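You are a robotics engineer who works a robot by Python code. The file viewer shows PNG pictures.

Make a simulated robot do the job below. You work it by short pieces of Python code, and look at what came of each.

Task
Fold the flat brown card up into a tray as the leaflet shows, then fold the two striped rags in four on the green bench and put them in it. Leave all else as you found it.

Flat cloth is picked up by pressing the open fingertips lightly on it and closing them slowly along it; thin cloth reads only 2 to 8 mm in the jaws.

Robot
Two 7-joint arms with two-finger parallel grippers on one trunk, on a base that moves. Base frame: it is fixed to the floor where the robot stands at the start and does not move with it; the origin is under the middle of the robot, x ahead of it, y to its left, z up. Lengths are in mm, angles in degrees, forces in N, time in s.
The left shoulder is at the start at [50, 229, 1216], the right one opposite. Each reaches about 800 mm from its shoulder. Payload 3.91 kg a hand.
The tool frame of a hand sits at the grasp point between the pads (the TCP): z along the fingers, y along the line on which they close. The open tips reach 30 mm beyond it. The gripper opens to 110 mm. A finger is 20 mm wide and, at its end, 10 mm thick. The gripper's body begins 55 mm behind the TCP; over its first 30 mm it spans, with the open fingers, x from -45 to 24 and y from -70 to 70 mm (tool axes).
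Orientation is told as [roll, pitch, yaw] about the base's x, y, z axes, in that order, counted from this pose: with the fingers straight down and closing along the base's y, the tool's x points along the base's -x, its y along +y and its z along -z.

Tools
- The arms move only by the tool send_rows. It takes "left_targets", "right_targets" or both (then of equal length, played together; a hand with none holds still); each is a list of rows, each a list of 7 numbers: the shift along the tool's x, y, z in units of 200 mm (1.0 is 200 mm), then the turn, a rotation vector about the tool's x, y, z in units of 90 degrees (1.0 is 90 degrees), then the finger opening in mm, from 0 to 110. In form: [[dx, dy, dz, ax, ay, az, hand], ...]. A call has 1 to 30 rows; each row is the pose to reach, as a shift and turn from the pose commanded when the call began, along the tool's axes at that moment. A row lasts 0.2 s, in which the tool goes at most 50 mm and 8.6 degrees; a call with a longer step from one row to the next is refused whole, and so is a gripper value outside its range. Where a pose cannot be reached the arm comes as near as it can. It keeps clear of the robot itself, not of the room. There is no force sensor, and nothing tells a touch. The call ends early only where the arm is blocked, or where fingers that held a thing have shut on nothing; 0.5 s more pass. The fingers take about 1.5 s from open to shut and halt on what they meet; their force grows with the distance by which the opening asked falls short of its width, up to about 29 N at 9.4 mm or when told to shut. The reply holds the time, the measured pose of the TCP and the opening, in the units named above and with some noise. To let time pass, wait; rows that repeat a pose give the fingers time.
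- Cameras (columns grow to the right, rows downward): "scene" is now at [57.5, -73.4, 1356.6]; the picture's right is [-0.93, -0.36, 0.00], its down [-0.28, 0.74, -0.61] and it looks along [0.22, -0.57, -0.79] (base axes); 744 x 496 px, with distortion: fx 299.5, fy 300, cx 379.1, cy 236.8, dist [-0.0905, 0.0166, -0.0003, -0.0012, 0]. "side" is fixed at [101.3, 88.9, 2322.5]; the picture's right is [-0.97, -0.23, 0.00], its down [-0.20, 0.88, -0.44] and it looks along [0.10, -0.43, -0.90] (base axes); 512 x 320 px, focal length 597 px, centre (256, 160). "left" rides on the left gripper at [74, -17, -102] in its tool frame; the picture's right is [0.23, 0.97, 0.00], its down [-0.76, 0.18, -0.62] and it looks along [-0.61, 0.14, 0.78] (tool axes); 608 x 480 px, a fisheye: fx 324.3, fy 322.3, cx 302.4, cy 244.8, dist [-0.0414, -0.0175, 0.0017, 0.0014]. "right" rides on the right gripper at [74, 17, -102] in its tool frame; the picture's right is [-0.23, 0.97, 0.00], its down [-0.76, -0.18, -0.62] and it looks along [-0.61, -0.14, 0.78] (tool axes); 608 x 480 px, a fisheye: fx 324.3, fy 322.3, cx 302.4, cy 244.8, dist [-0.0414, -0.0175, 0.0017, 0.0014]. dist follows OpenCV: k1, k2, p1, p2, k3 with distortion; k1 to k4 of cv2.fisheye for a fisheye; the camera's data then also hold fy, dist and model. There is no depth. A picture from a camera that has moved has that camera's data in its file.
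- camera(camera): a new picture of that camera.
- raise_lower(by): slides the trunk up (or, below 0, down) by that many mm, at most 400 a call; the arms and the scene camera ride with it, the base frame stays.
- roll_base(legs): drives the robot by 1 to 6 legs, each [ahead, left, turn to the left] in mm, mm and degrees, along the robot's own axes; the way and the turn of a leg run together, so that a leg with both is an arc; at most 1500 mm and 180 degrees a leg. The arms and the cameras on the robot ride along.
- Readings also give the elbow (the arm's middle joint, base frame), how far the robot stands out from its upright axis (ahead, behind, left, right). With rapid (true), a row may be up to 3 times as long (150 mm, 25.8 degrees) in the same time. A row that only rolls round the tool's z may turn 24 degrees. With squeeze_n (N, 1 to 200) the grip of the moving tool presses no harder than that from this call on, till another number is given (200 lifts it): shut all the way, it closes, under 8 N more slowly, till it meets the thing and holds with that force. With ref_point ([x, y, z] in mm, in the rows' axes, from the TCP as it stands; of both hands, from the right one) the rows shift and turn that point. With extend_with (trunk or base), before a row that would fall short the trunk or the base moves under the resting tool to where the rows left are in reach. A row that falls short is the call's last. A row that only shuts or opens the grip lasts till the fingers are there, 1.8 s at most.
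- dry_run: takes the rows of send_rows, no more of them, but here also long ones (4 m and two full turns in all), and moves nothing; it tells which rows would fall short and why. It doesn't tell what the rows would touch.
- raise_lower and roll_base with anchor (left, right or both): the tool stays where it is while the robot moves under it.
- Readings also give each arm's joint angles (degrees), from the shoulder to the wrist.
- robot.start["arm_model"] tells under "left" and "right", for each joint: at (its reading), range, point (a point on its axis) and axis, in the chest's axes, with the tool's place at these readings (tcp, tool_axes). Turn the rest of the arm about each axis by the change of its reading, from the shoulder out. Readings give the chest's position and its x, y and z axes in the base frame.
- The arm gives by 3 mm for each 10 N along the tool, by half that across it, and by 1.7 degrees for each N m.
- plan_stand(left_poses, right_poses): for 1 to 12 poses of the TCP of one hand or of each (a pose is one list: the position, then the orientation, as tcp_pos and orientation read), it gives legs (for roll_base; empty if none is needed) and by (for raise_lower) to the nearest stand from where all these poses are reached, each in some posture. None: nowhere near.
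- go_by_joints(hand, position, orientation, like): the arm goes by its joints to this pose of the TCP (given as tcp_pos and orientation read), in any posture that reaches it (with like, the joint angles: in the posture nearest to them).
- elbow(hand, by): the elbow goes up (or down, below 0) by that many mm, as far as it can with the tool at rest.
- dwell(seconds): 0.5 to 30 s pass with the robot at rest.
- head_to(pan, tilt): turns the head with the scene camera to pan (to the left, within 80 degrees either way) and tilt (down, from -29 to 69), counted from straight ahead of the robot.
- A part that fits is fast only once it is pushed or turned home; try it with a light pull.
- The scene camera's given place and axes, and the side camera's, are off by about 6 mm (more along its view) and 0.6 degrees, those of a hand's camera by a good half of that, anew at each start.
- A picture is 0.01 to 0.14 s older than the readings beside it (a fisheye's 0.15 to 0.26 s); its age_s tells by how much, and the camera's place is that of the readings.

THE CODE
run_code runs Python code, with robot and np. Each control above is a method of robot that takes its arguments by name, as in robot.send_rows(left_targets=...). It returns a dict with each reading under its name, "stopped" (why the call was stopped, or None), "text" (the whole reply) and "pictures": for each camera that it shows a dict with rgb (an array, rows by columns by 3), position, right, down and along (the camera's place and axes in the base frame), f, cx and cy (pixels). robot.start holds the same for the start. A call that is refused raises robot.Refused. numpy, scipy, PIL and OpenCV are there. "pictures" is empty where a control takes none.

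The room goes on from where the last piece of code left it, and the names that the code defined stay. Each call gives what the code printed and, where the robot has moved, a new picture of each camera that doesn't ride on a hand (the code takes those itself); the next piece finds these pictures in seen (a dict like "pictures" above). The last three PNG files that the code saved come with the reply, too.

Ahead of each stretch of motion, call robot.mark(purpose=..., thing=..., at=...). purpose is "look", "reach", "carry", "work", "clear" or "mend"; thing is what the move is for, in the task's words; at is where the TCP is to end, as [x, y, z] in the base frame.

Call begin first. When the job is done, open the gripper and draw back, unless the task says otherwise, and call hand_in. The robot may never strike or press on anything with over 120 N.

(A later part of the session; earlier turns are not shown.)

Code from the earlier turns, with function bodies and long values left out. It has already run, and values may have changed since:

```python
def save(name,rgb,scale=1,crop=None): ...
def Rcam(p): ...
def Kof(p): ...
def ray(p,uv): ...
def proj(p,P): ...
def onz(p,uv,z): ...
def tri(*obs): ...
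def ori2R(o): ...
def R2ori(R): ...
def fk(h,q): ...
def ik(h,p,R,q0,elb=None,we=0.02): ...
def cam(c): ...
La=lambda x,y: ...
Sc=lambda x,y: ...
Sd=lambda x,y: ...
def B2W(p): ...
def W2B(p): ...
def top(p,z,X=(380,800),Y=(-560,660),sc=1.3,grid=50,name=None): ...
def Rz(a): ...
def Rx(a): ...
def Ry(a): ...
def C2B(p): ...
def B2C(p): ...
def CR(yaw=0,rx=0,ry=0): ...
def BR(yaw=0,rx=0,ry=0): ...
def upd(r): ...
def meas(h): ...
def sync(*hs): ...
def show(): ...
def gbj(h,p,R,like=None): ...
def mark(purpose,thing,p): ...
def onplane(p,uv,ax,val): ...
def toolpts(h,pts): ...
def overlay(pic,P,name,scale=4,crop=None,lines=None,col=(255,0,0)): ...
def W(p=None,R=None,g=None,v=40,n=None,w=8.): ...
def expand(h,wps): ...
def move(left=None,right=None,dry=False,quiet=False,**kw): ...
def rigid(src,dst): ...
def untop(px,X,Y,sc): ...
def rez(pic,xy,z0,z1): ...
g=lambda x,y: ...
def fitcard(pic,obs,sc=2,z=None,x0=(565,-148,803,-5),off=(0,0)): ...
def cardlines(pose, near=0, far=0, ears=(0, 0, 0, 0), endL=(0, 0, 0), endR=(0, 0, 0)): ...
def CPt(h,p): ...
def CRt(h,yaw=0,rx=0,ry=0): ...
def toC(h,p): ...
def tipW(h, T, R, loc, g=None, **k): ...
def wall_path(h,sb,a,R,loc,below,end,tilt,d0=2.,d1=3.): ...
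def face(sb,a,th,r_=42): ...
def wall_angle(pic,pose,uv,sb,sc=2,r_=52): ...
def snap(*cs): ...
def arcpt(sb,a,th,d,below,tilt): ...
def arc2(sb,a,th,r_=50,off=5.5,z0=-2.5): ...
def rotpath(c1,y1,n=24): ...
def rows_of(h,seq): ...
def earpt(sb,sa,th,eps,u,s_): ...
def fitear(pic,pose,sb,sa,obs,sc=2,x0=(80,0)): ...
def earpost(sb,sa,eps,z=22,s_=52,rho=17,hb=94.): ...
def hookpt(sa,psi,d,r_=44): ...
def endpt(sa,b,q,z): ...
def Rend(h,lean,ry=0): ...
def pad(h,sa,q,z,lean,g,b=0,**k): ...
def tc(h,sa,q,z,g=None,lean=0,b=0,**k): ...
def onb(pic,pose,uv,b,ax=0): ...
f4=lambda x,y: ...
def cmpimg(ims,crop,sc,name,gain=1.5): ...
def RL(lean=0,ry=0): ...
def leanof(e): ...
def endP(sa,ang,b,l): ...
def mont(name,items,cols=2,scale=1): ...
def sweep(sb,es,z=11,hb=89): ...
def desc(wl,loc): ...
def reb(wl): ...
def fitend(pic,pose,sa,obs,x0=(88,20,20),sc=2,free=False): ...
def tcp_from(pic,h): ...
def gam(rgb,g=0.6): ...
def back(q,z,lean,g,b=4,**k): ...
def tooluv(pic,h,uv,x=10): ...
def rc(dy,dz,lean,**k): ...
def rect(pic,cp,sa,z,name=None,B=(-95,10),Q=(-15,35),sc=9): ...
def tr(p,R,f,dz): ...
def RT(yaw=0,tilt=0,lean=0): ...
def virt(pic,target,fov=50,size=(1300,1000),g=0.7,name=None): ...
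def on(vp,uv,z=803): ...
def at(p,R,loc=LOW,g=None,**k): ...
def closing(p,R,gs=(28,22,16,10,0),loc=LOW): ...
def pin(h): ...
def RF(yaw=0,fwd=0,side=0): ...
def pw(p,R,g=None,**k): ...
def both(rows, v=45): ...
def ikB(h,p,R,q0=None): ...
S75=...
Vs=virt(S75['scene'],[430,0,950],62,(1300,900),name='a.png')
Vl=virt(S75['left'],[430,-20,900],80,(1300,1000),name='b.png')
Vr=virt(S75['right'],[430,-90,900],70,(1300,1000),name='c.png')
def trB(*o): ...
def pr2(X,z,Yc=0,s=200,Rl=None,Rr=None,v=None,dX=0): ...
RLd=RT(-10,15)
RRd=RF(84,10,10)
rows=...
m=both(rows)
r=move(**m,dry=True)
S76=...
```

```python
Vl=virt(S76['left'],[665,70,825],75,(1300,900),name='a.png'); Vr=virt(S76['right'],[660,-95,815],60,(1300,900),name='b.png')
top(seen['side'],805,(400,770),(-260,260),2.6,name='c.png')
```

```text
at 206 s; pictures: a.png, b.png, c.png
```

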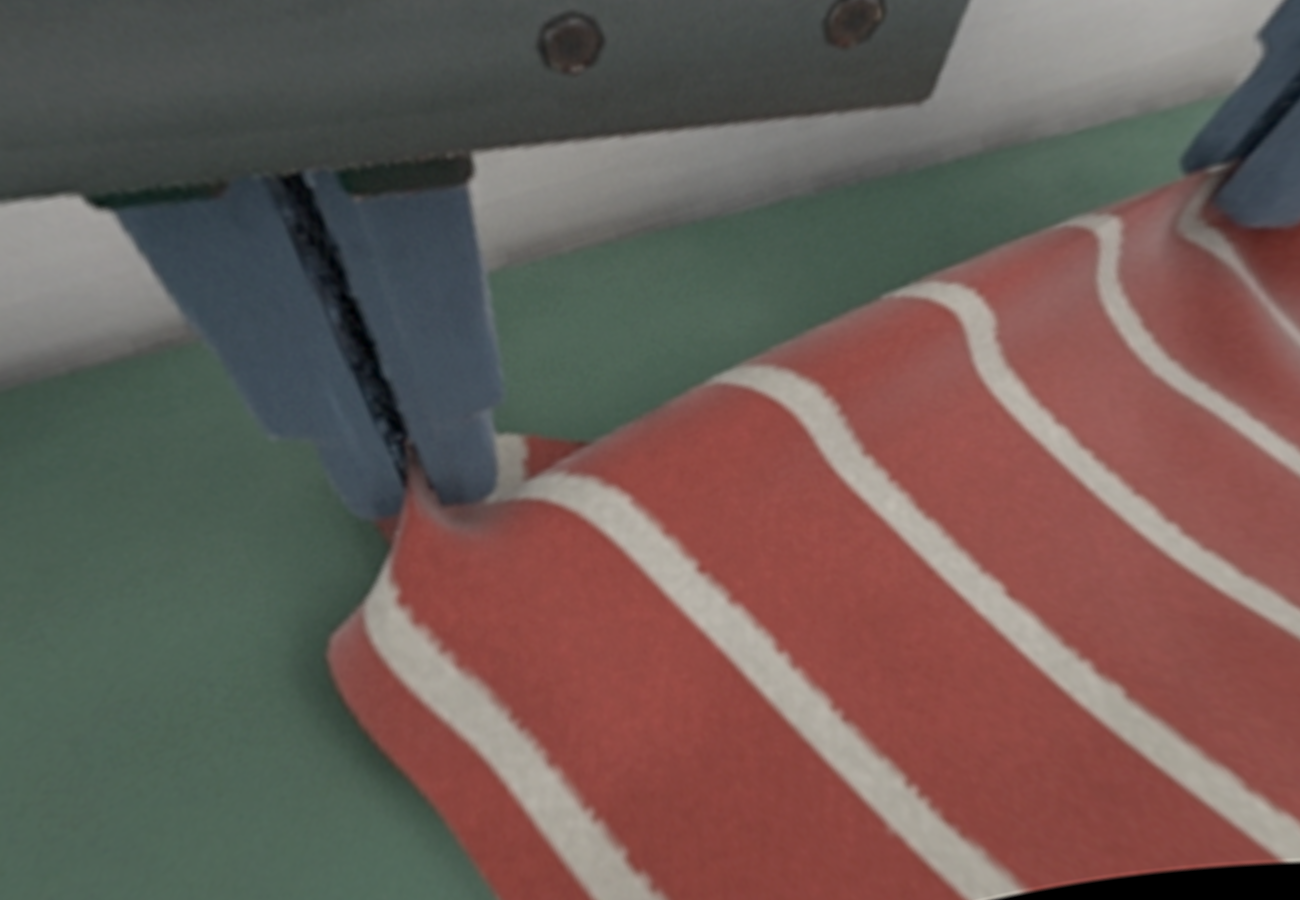

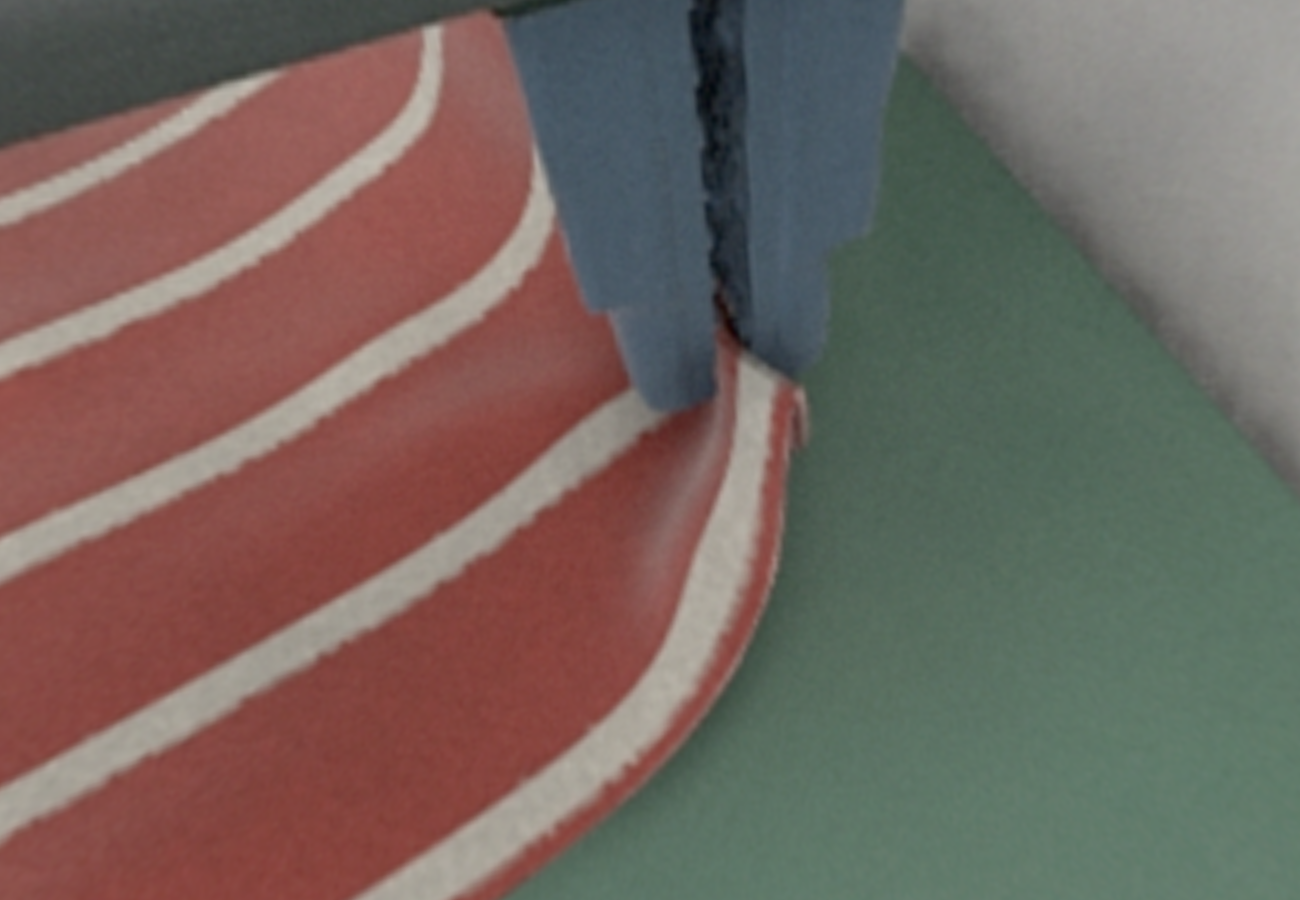

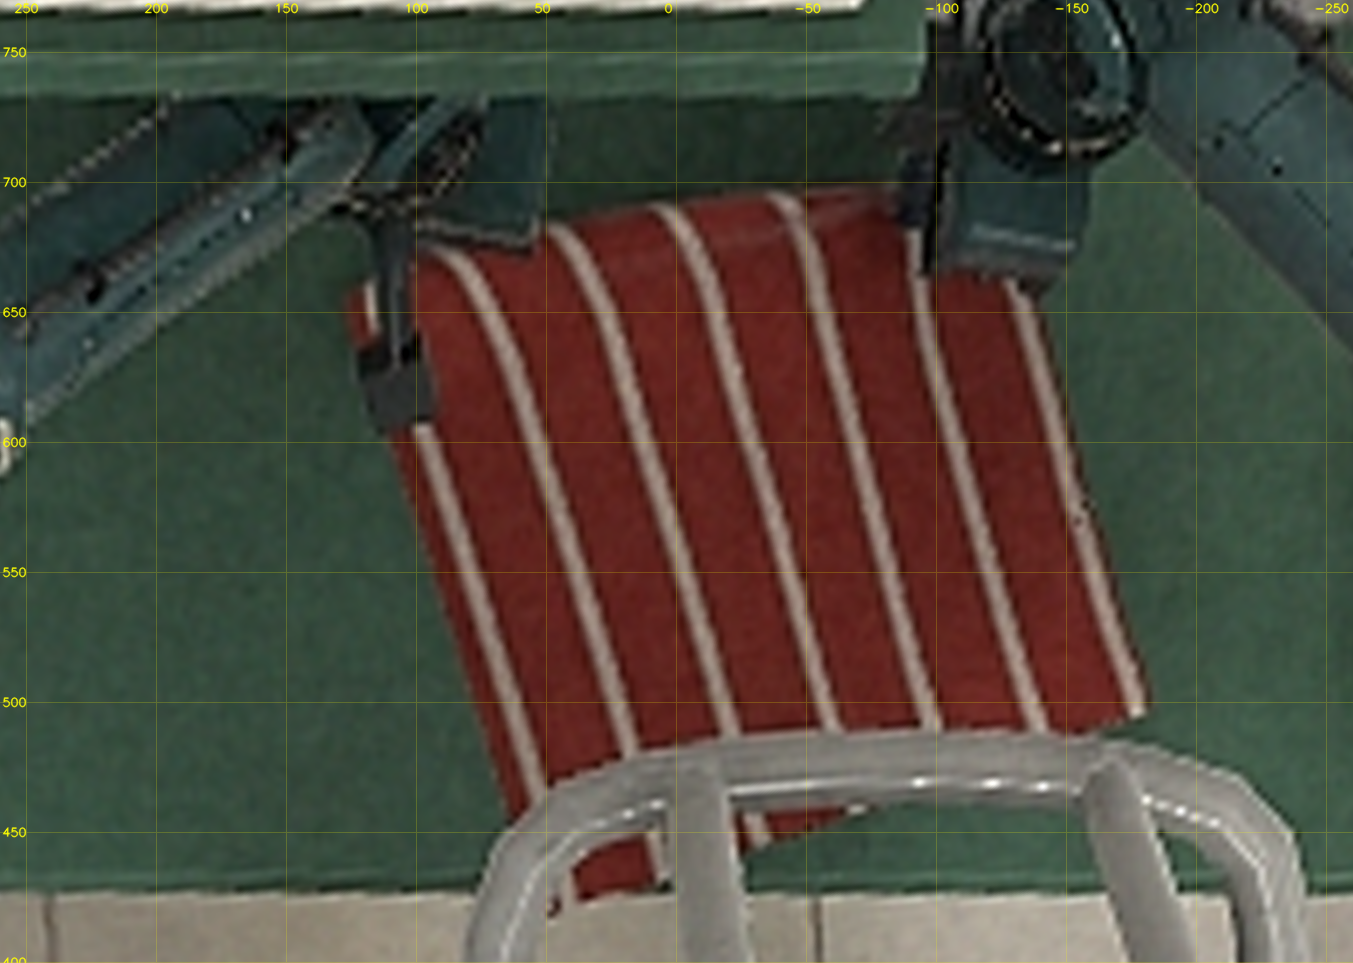

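```python
RLd=RT(0,26)
rows=[([688,115,842],RT(-5,21),[682,-84,858],RF(84,18,10),25),
      ([702,120,846],RLd,[680,-76,886],RF(84,26,10),25),
      ([702,120,846],RLd,[664,-73,884],RF(84,32,10),25)]
m=both(rows); r=move(**m,dry=True)
if 'every row' in r['text']:
    mark('mend','red striped rag: turn out the tucked corner',m['right'][-1]['p'])
    for h in m: m[h].append(W(n=1))
    move(**m)
    S77=snap('left','right','scene')
    Vl=virt(S77['left'],[690,0,840],75,(1300,900),name='a.png'); Vr=virt(S77['right'],[670,-85,840],70,(1300,900),name='b.png'); top(S77['scene'],803,(400,770),(-260,260),2.6,name='c.png')
```

```text
5 rows; every row is in reach
l B [690.6 119.  868.3] err [-0.8 -1.   0.7] rot [-0.4 -0.  -0.1] ori [ -0.4 -26.    0.1] g 2.6 elb [ 402.  319. 1136.] q [  78.   20. -102.   66.   62.  -55.   59.]
r B [651.8 -76.7 904. ] err [ 0.4  0.5 -0. ] rot [-0.  -0.   0.2] ori [-31.5 -11.6  90.4] g 3.1 elb [ 378. -353. 1093.] q [ 67.  28. -82.  86.  46. -61. -22.]
t 207.4 stopped None chest [  63.9    0.8 1202. ]
at 207 s; pictures: scene, side, a.png, b.png, c.png
```

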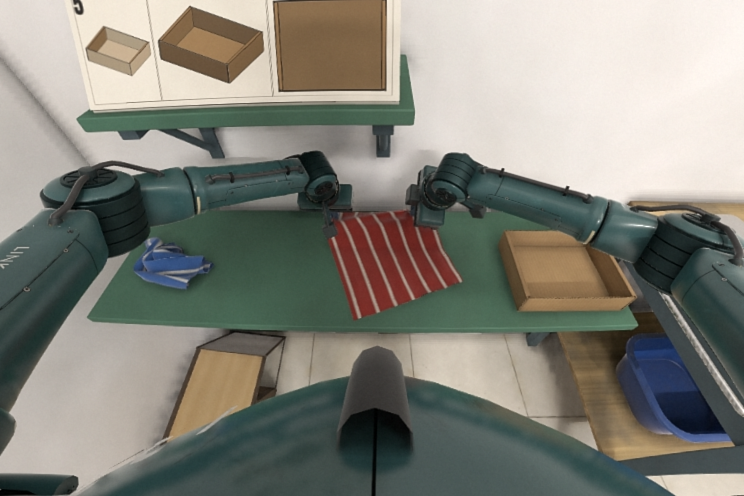

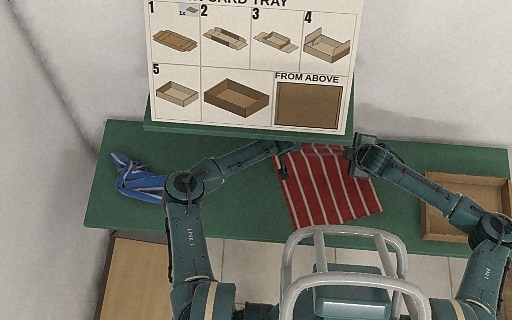

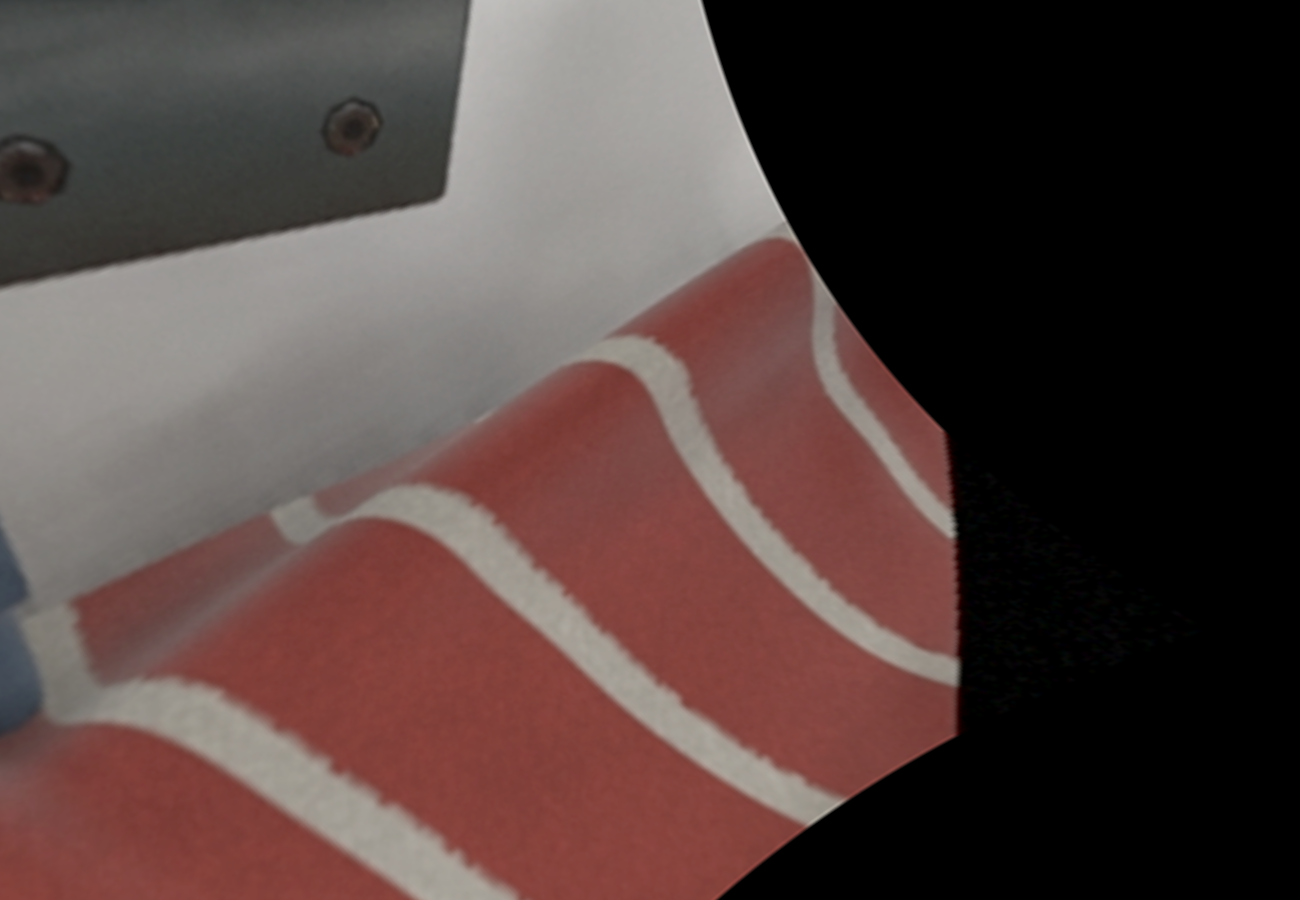

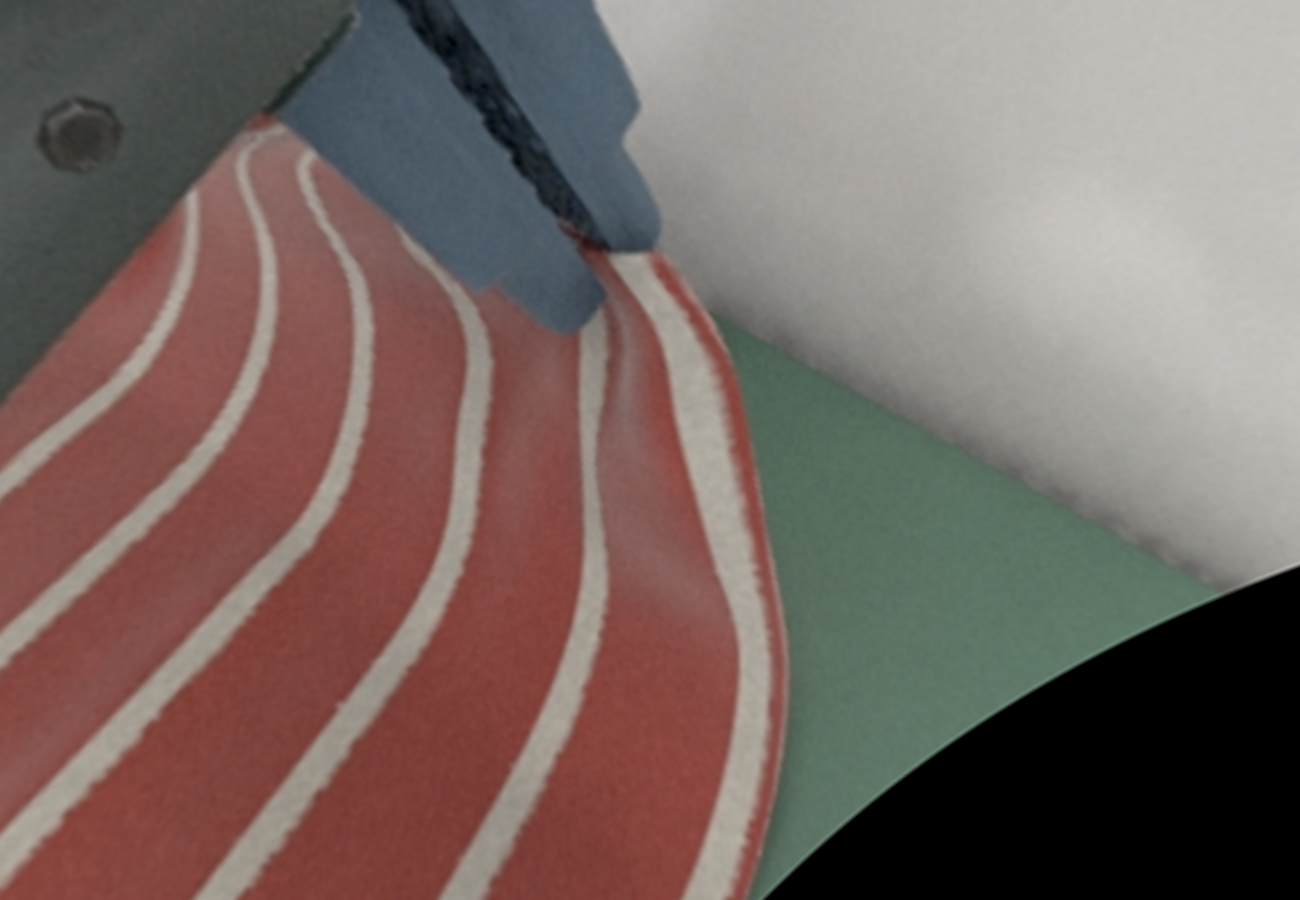

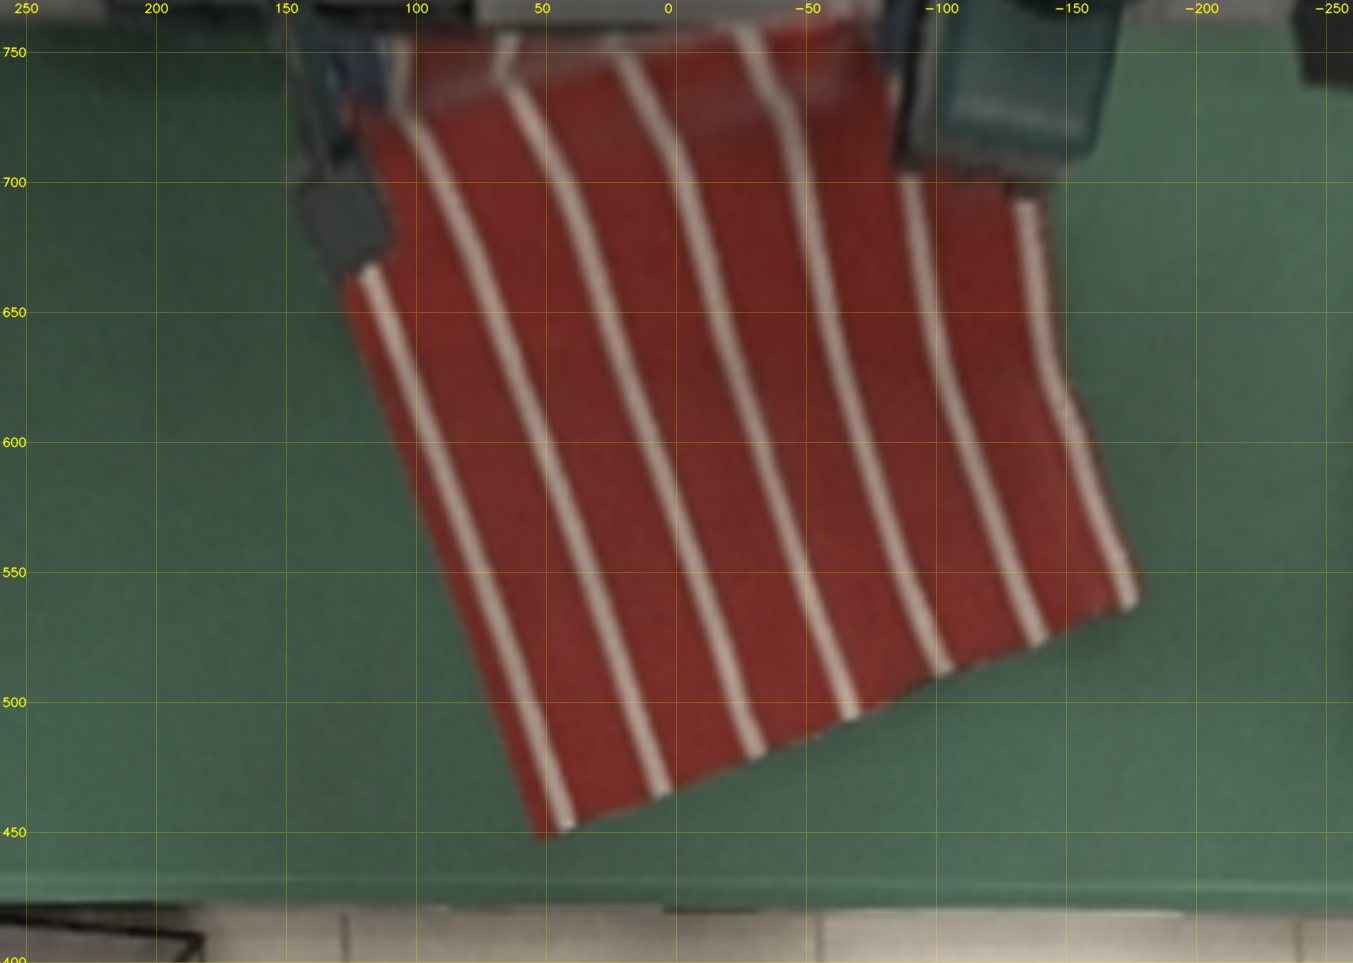

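```python
rows=[([698,120,842],RLd,[652,-73,860],RF(84,34,10),25),
      ([692,120,836],RLd,[632,-71,840],RF(84,34,10),16),
      ([686,120,830],RLd,[618,-68,825],RF(84,32,10),12)]
m=both(rows)
for h in m: m[h].append(W(n=1))
move(**m)
S78=snap('left','right','scene')
Vl=virt(S78['left'],[660,0,815],75,(1300,900),name='a.png'); Vr=virt(S78['right'],[650,-75,815],70,(1300,900),name='b.png'); top(S78['scene'],803,(400,770),(-260,260),2.6,name='c.png')
```

```text
l B [674.9 120.2 851.5] err [-0.5  0.2 -0.1] rot [-0.2 -0.   0. ] ori [ -0.2 -26.    0.1] g 2.6 elb [ 398.  326. 1129.] q [  76.   21. -102.   70.   59.  -55.   62.]
r B [605.8 -72.6 844.5] err [ 0.4 -0.4 -0.5] rot [ 0.2  0.2 -0.1] ori [-31.3 -11.8  90. ] g 3.1 elb [ 357. -361. 1060.] q [ 59.  29. -84.  91.  36. -59. -14.]
t 209.7 stopped None chest [  63.8    0.7 1202. ]
at 210 s; pictures: scene, side, a.png, b.png, c.png
```

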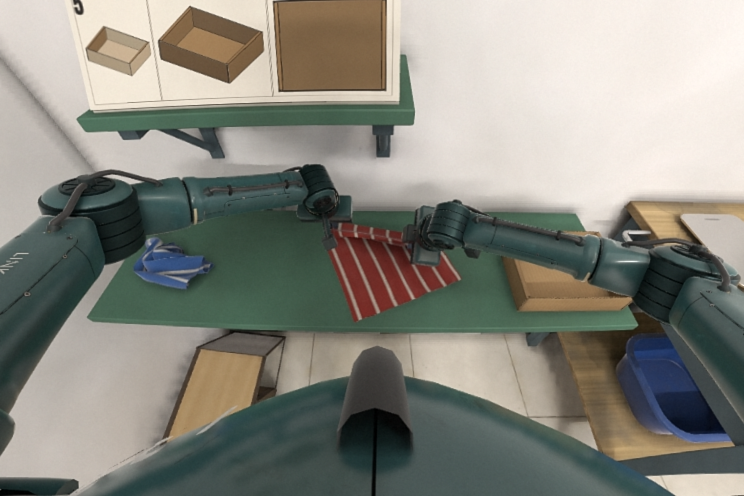

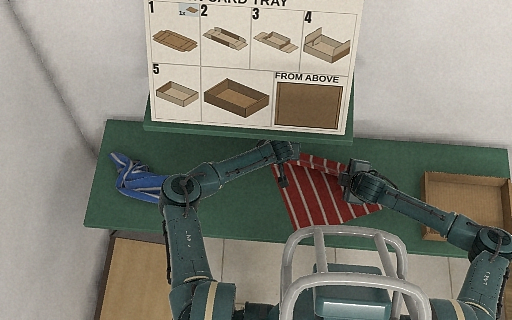

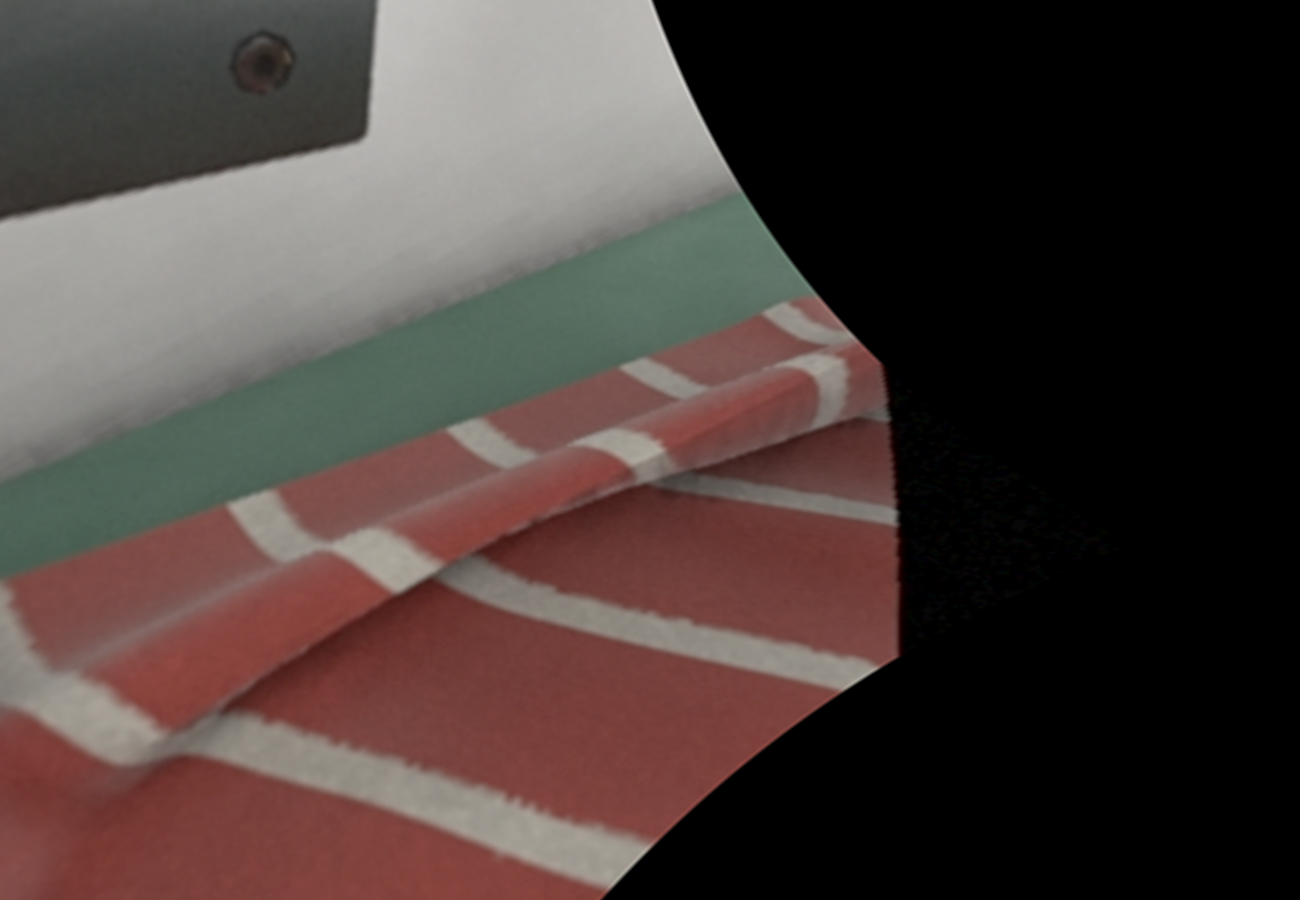

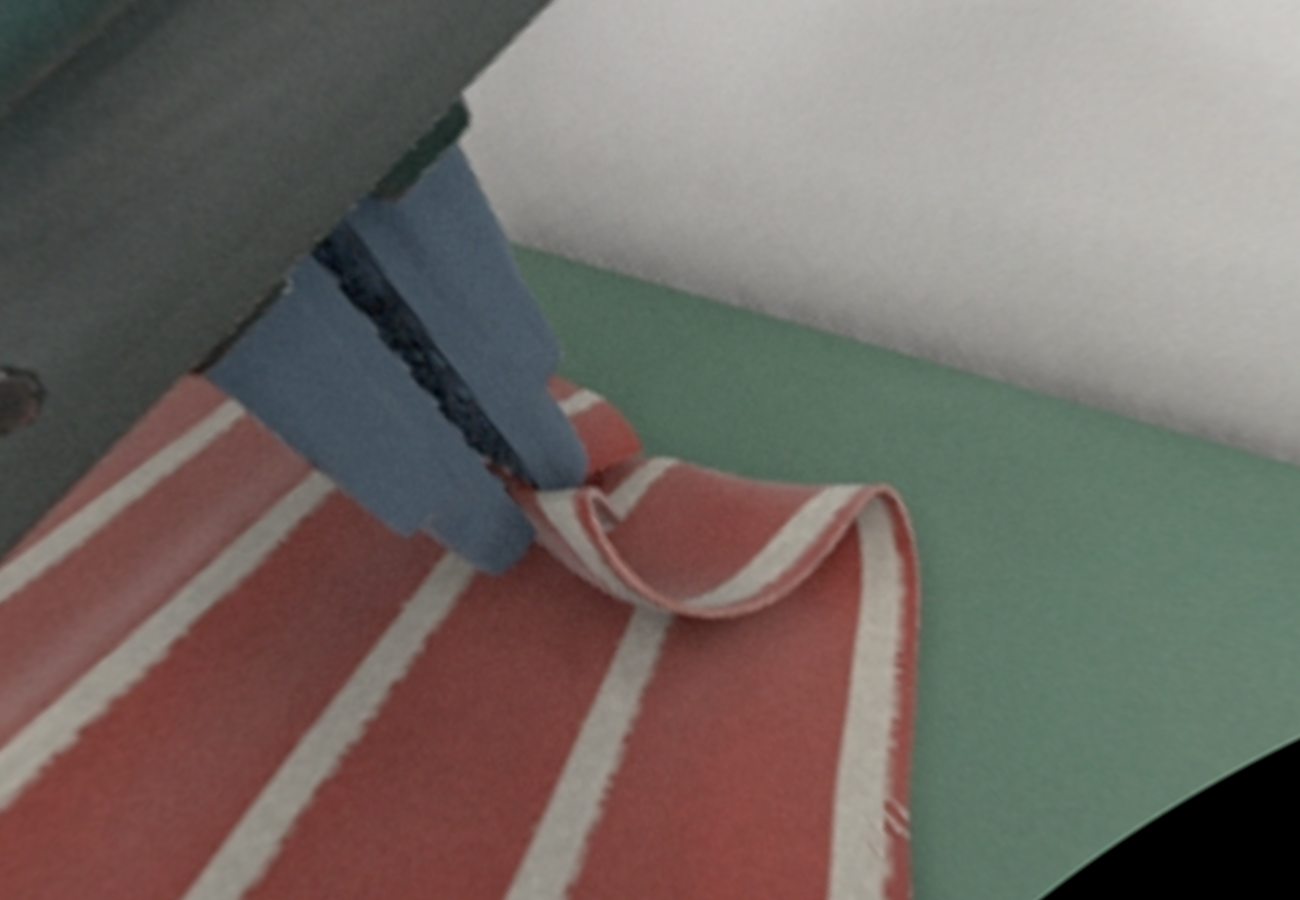

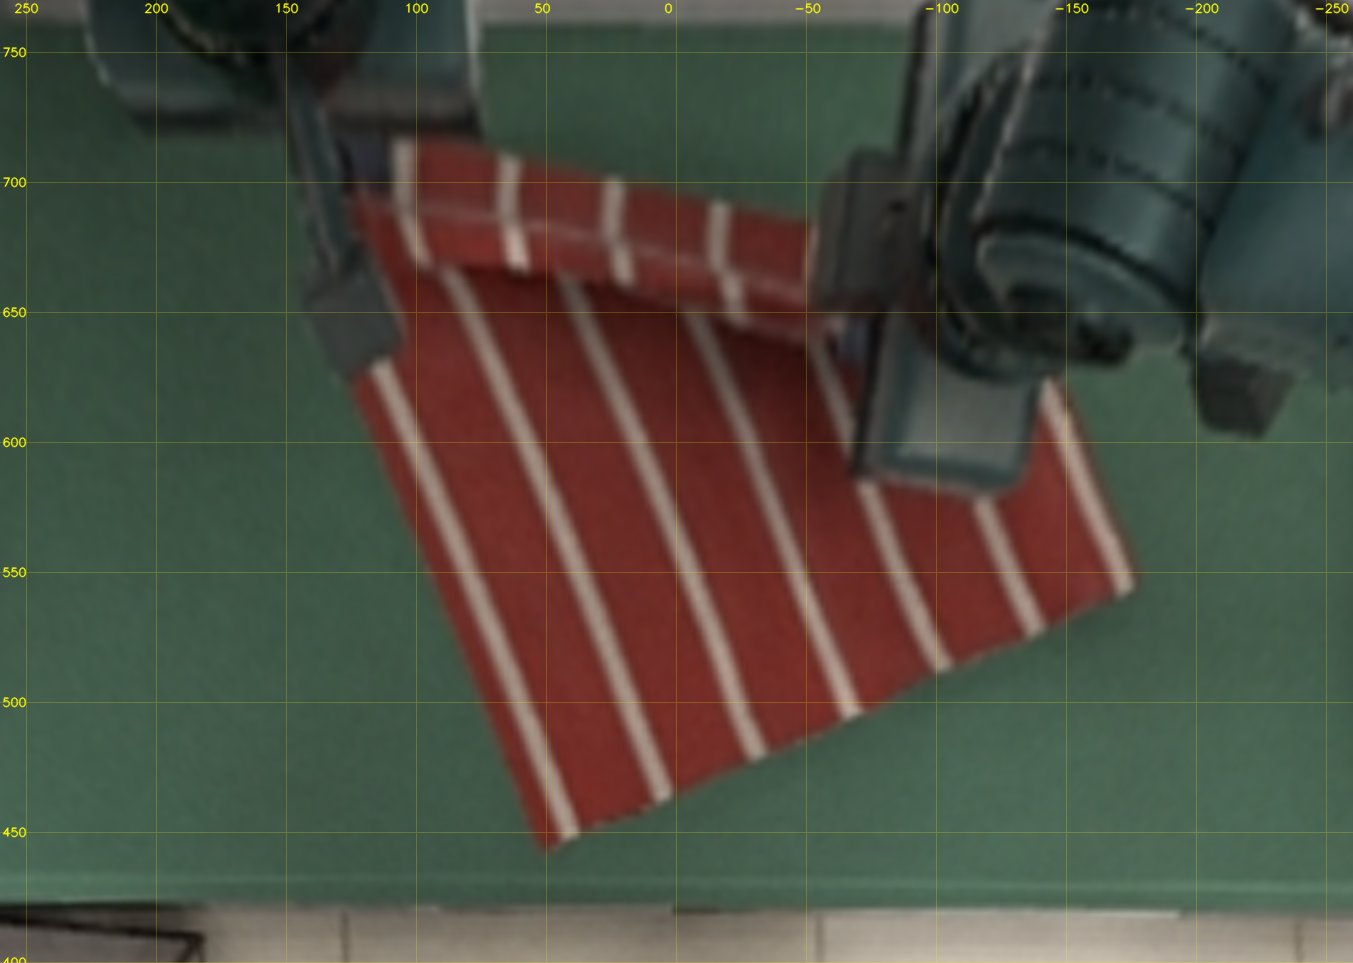

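```python
Rr=[pw([619,-68,827],RF(84,32,10),g=16),pw([618,-70,834],RF(82,31,10),g=30),pw([618,-84,868],RF(62,27,8),g=34,v=30),pw([640,-92,872],RF(25,22,3),g=34),W(n=1)]
mark('mend','red striped rag: take the real corner',Rr[-2]['p'])
move(right=Rr)
S79=snap('left','right','scene')
Vl=virt(S79['left'],[660,0,815],75,(1300,900),name='a.png'); Vr=virt(S79['right'],[650,-75,805],65,(1300,900),name='b.png'); top(S79['scene'],803,(400,770),(-260,260),2.6,name='c.png')
```

```text
l B [675.  120.4 851.5] err [-0.5  0.4 -0.1] rot [-0.1 -0.   0.1] ori [ -0.1 -26.    0.1] g 2.6 elb [ 399.  326. 1128.] q [  76.   21. -102.   70.   59.  -55.   62.]
r B [631.1 -93.7 893.9] err [ 0.1 -0.4 -0.3] rot [ 0.2  0.2 -0.2] ori [ -6.8 -21.   26.6] g 34.1 elb [ 369. -335. 1059.] q [ 59.  24. -69.  84.  46. -79.  30.]
t 212.1 stopped None chest [  63.8    0.7 1201.1]
at 212 s; pictures: scene, side, a.png, b.png, c.png
```

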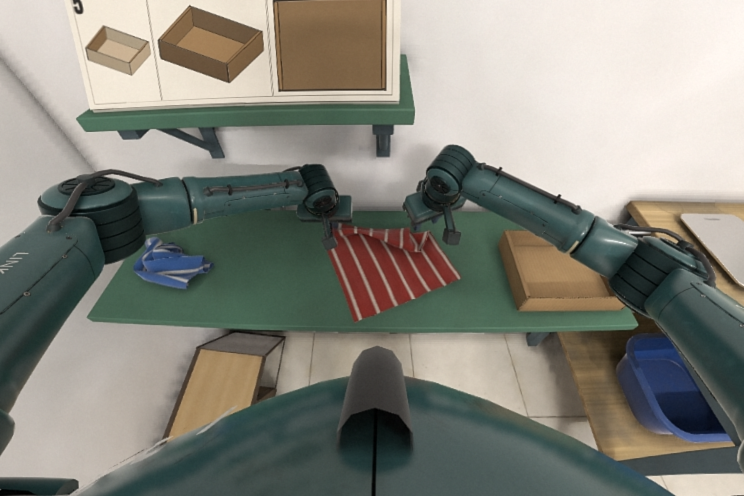

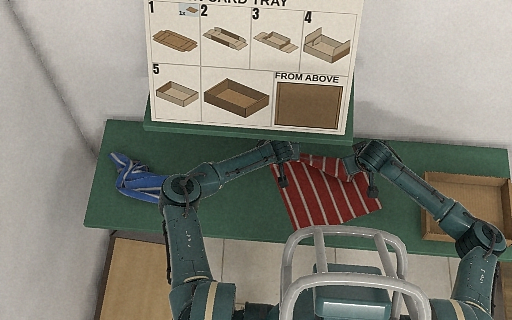

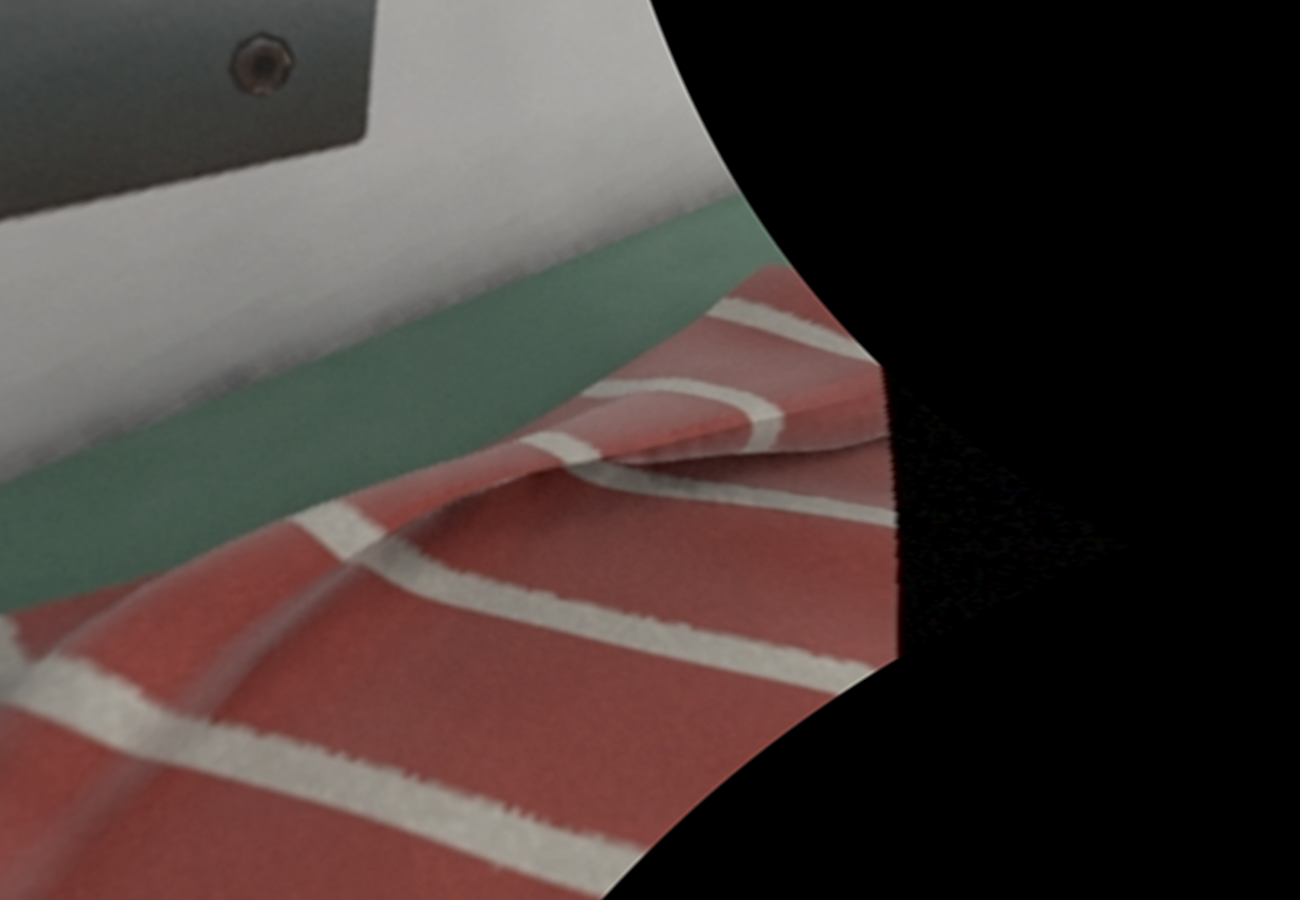

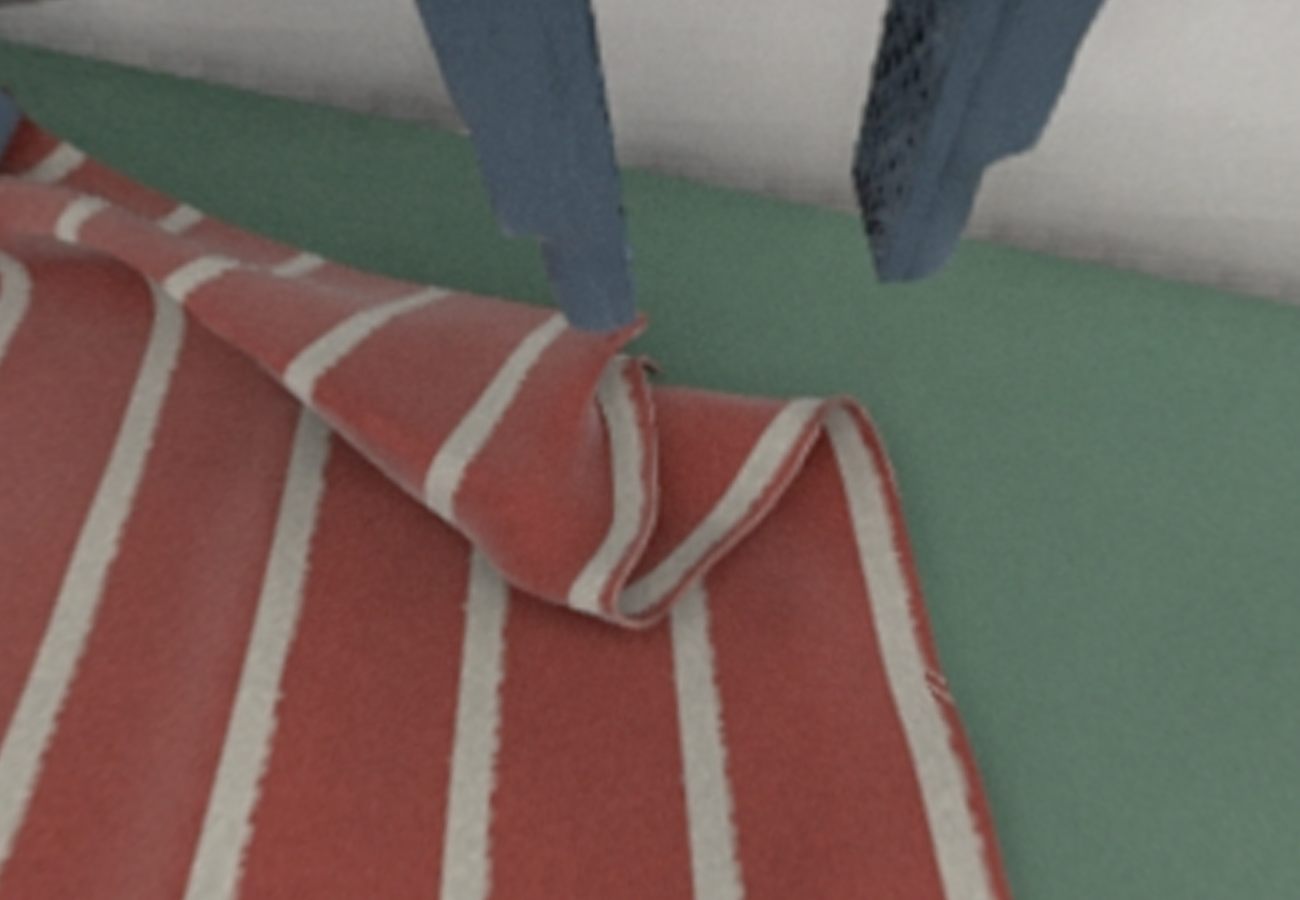

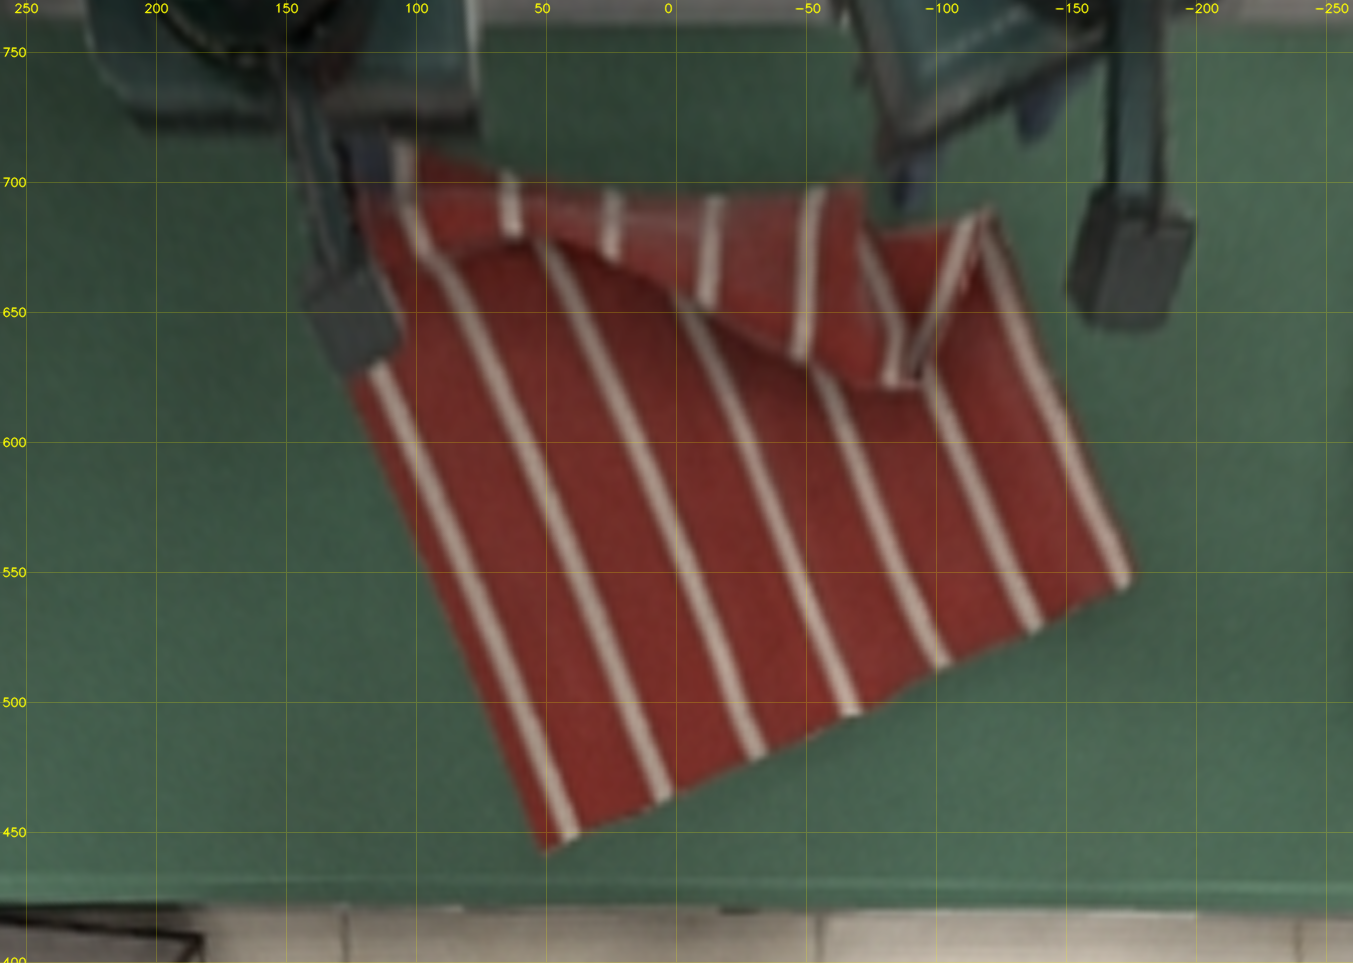

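```python
def topuv(pic,z,X,Y): return proj(pic,B2W([X,Y,z]))
sc_=S79['scene']; sd_=seen['side']
print('s6 end',trB((Vr,(556,317)),(sc_,topuv(sc_,803,698,-54))),trB((Vr,(556,317)),(Vl,(718,305))))
print('s5 end',trB((Vr,(435,290)),(sc_,topuv(sc_,803,694,-16))),trB((Vr,(435,290)),(Vl,(595,388))))
print('tip',trB((Vr,(645,316)),(sc_,topuv(sc_,803,701,-71))),trB((Vr,(645,316)),(Vl,(770,265))))
print('near loop s7',trB((Vr,(590,605)),(sc_,topuv(sc_,803,621,-83))))
print('near loop s6',trB((Vr,(441,505)),(sc_,topuv(sc_,803,631,-47))))
print('far loop',trB((Vr,(845,400)),(sc_,topuv(sc_,803,689,-119))))
print(on(Vr,(660,388),807),on(Vr,(660,372),803),on(Vr,(1000,245),795))
top(sd_,805,(560,770),(-180,160),4,name='c.png')
save('b.png',gam(S79['right']['rgb']),8,(240,90,400,230))
```

```text
s6 end (array([669.3, -51. , 824.6]), [5.8, 5.8]) (array([676.2, -47. , 819.4]), [7.0, 7.0])
s5 end (array([682. , -15.4, 809.8]), [4.0, 4.0]) (array([685.4, -12.9, 808.5]), [5.5, 5.5])
tip (array([676.3, -67.4, 821.7]), [4.8, 4.8]) (array([676. , -66.5, 824.3]), [6.5, 6.5])
near loop s7 (array([602.6, -80. , 824.4]), [0.8, 0.8])
near loop s6 (array([619.1, -46. , 815.9]), [0.9, 0.9])
far loop (array([ 651.9, -110.7,  835.4]), [4.8, 4.8])
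[665.  -72.5 807. ] [673.2 -70.  803. ] [ 749.9 -137.   795. ]
at 212 s; pictures: c.png, b.png
```

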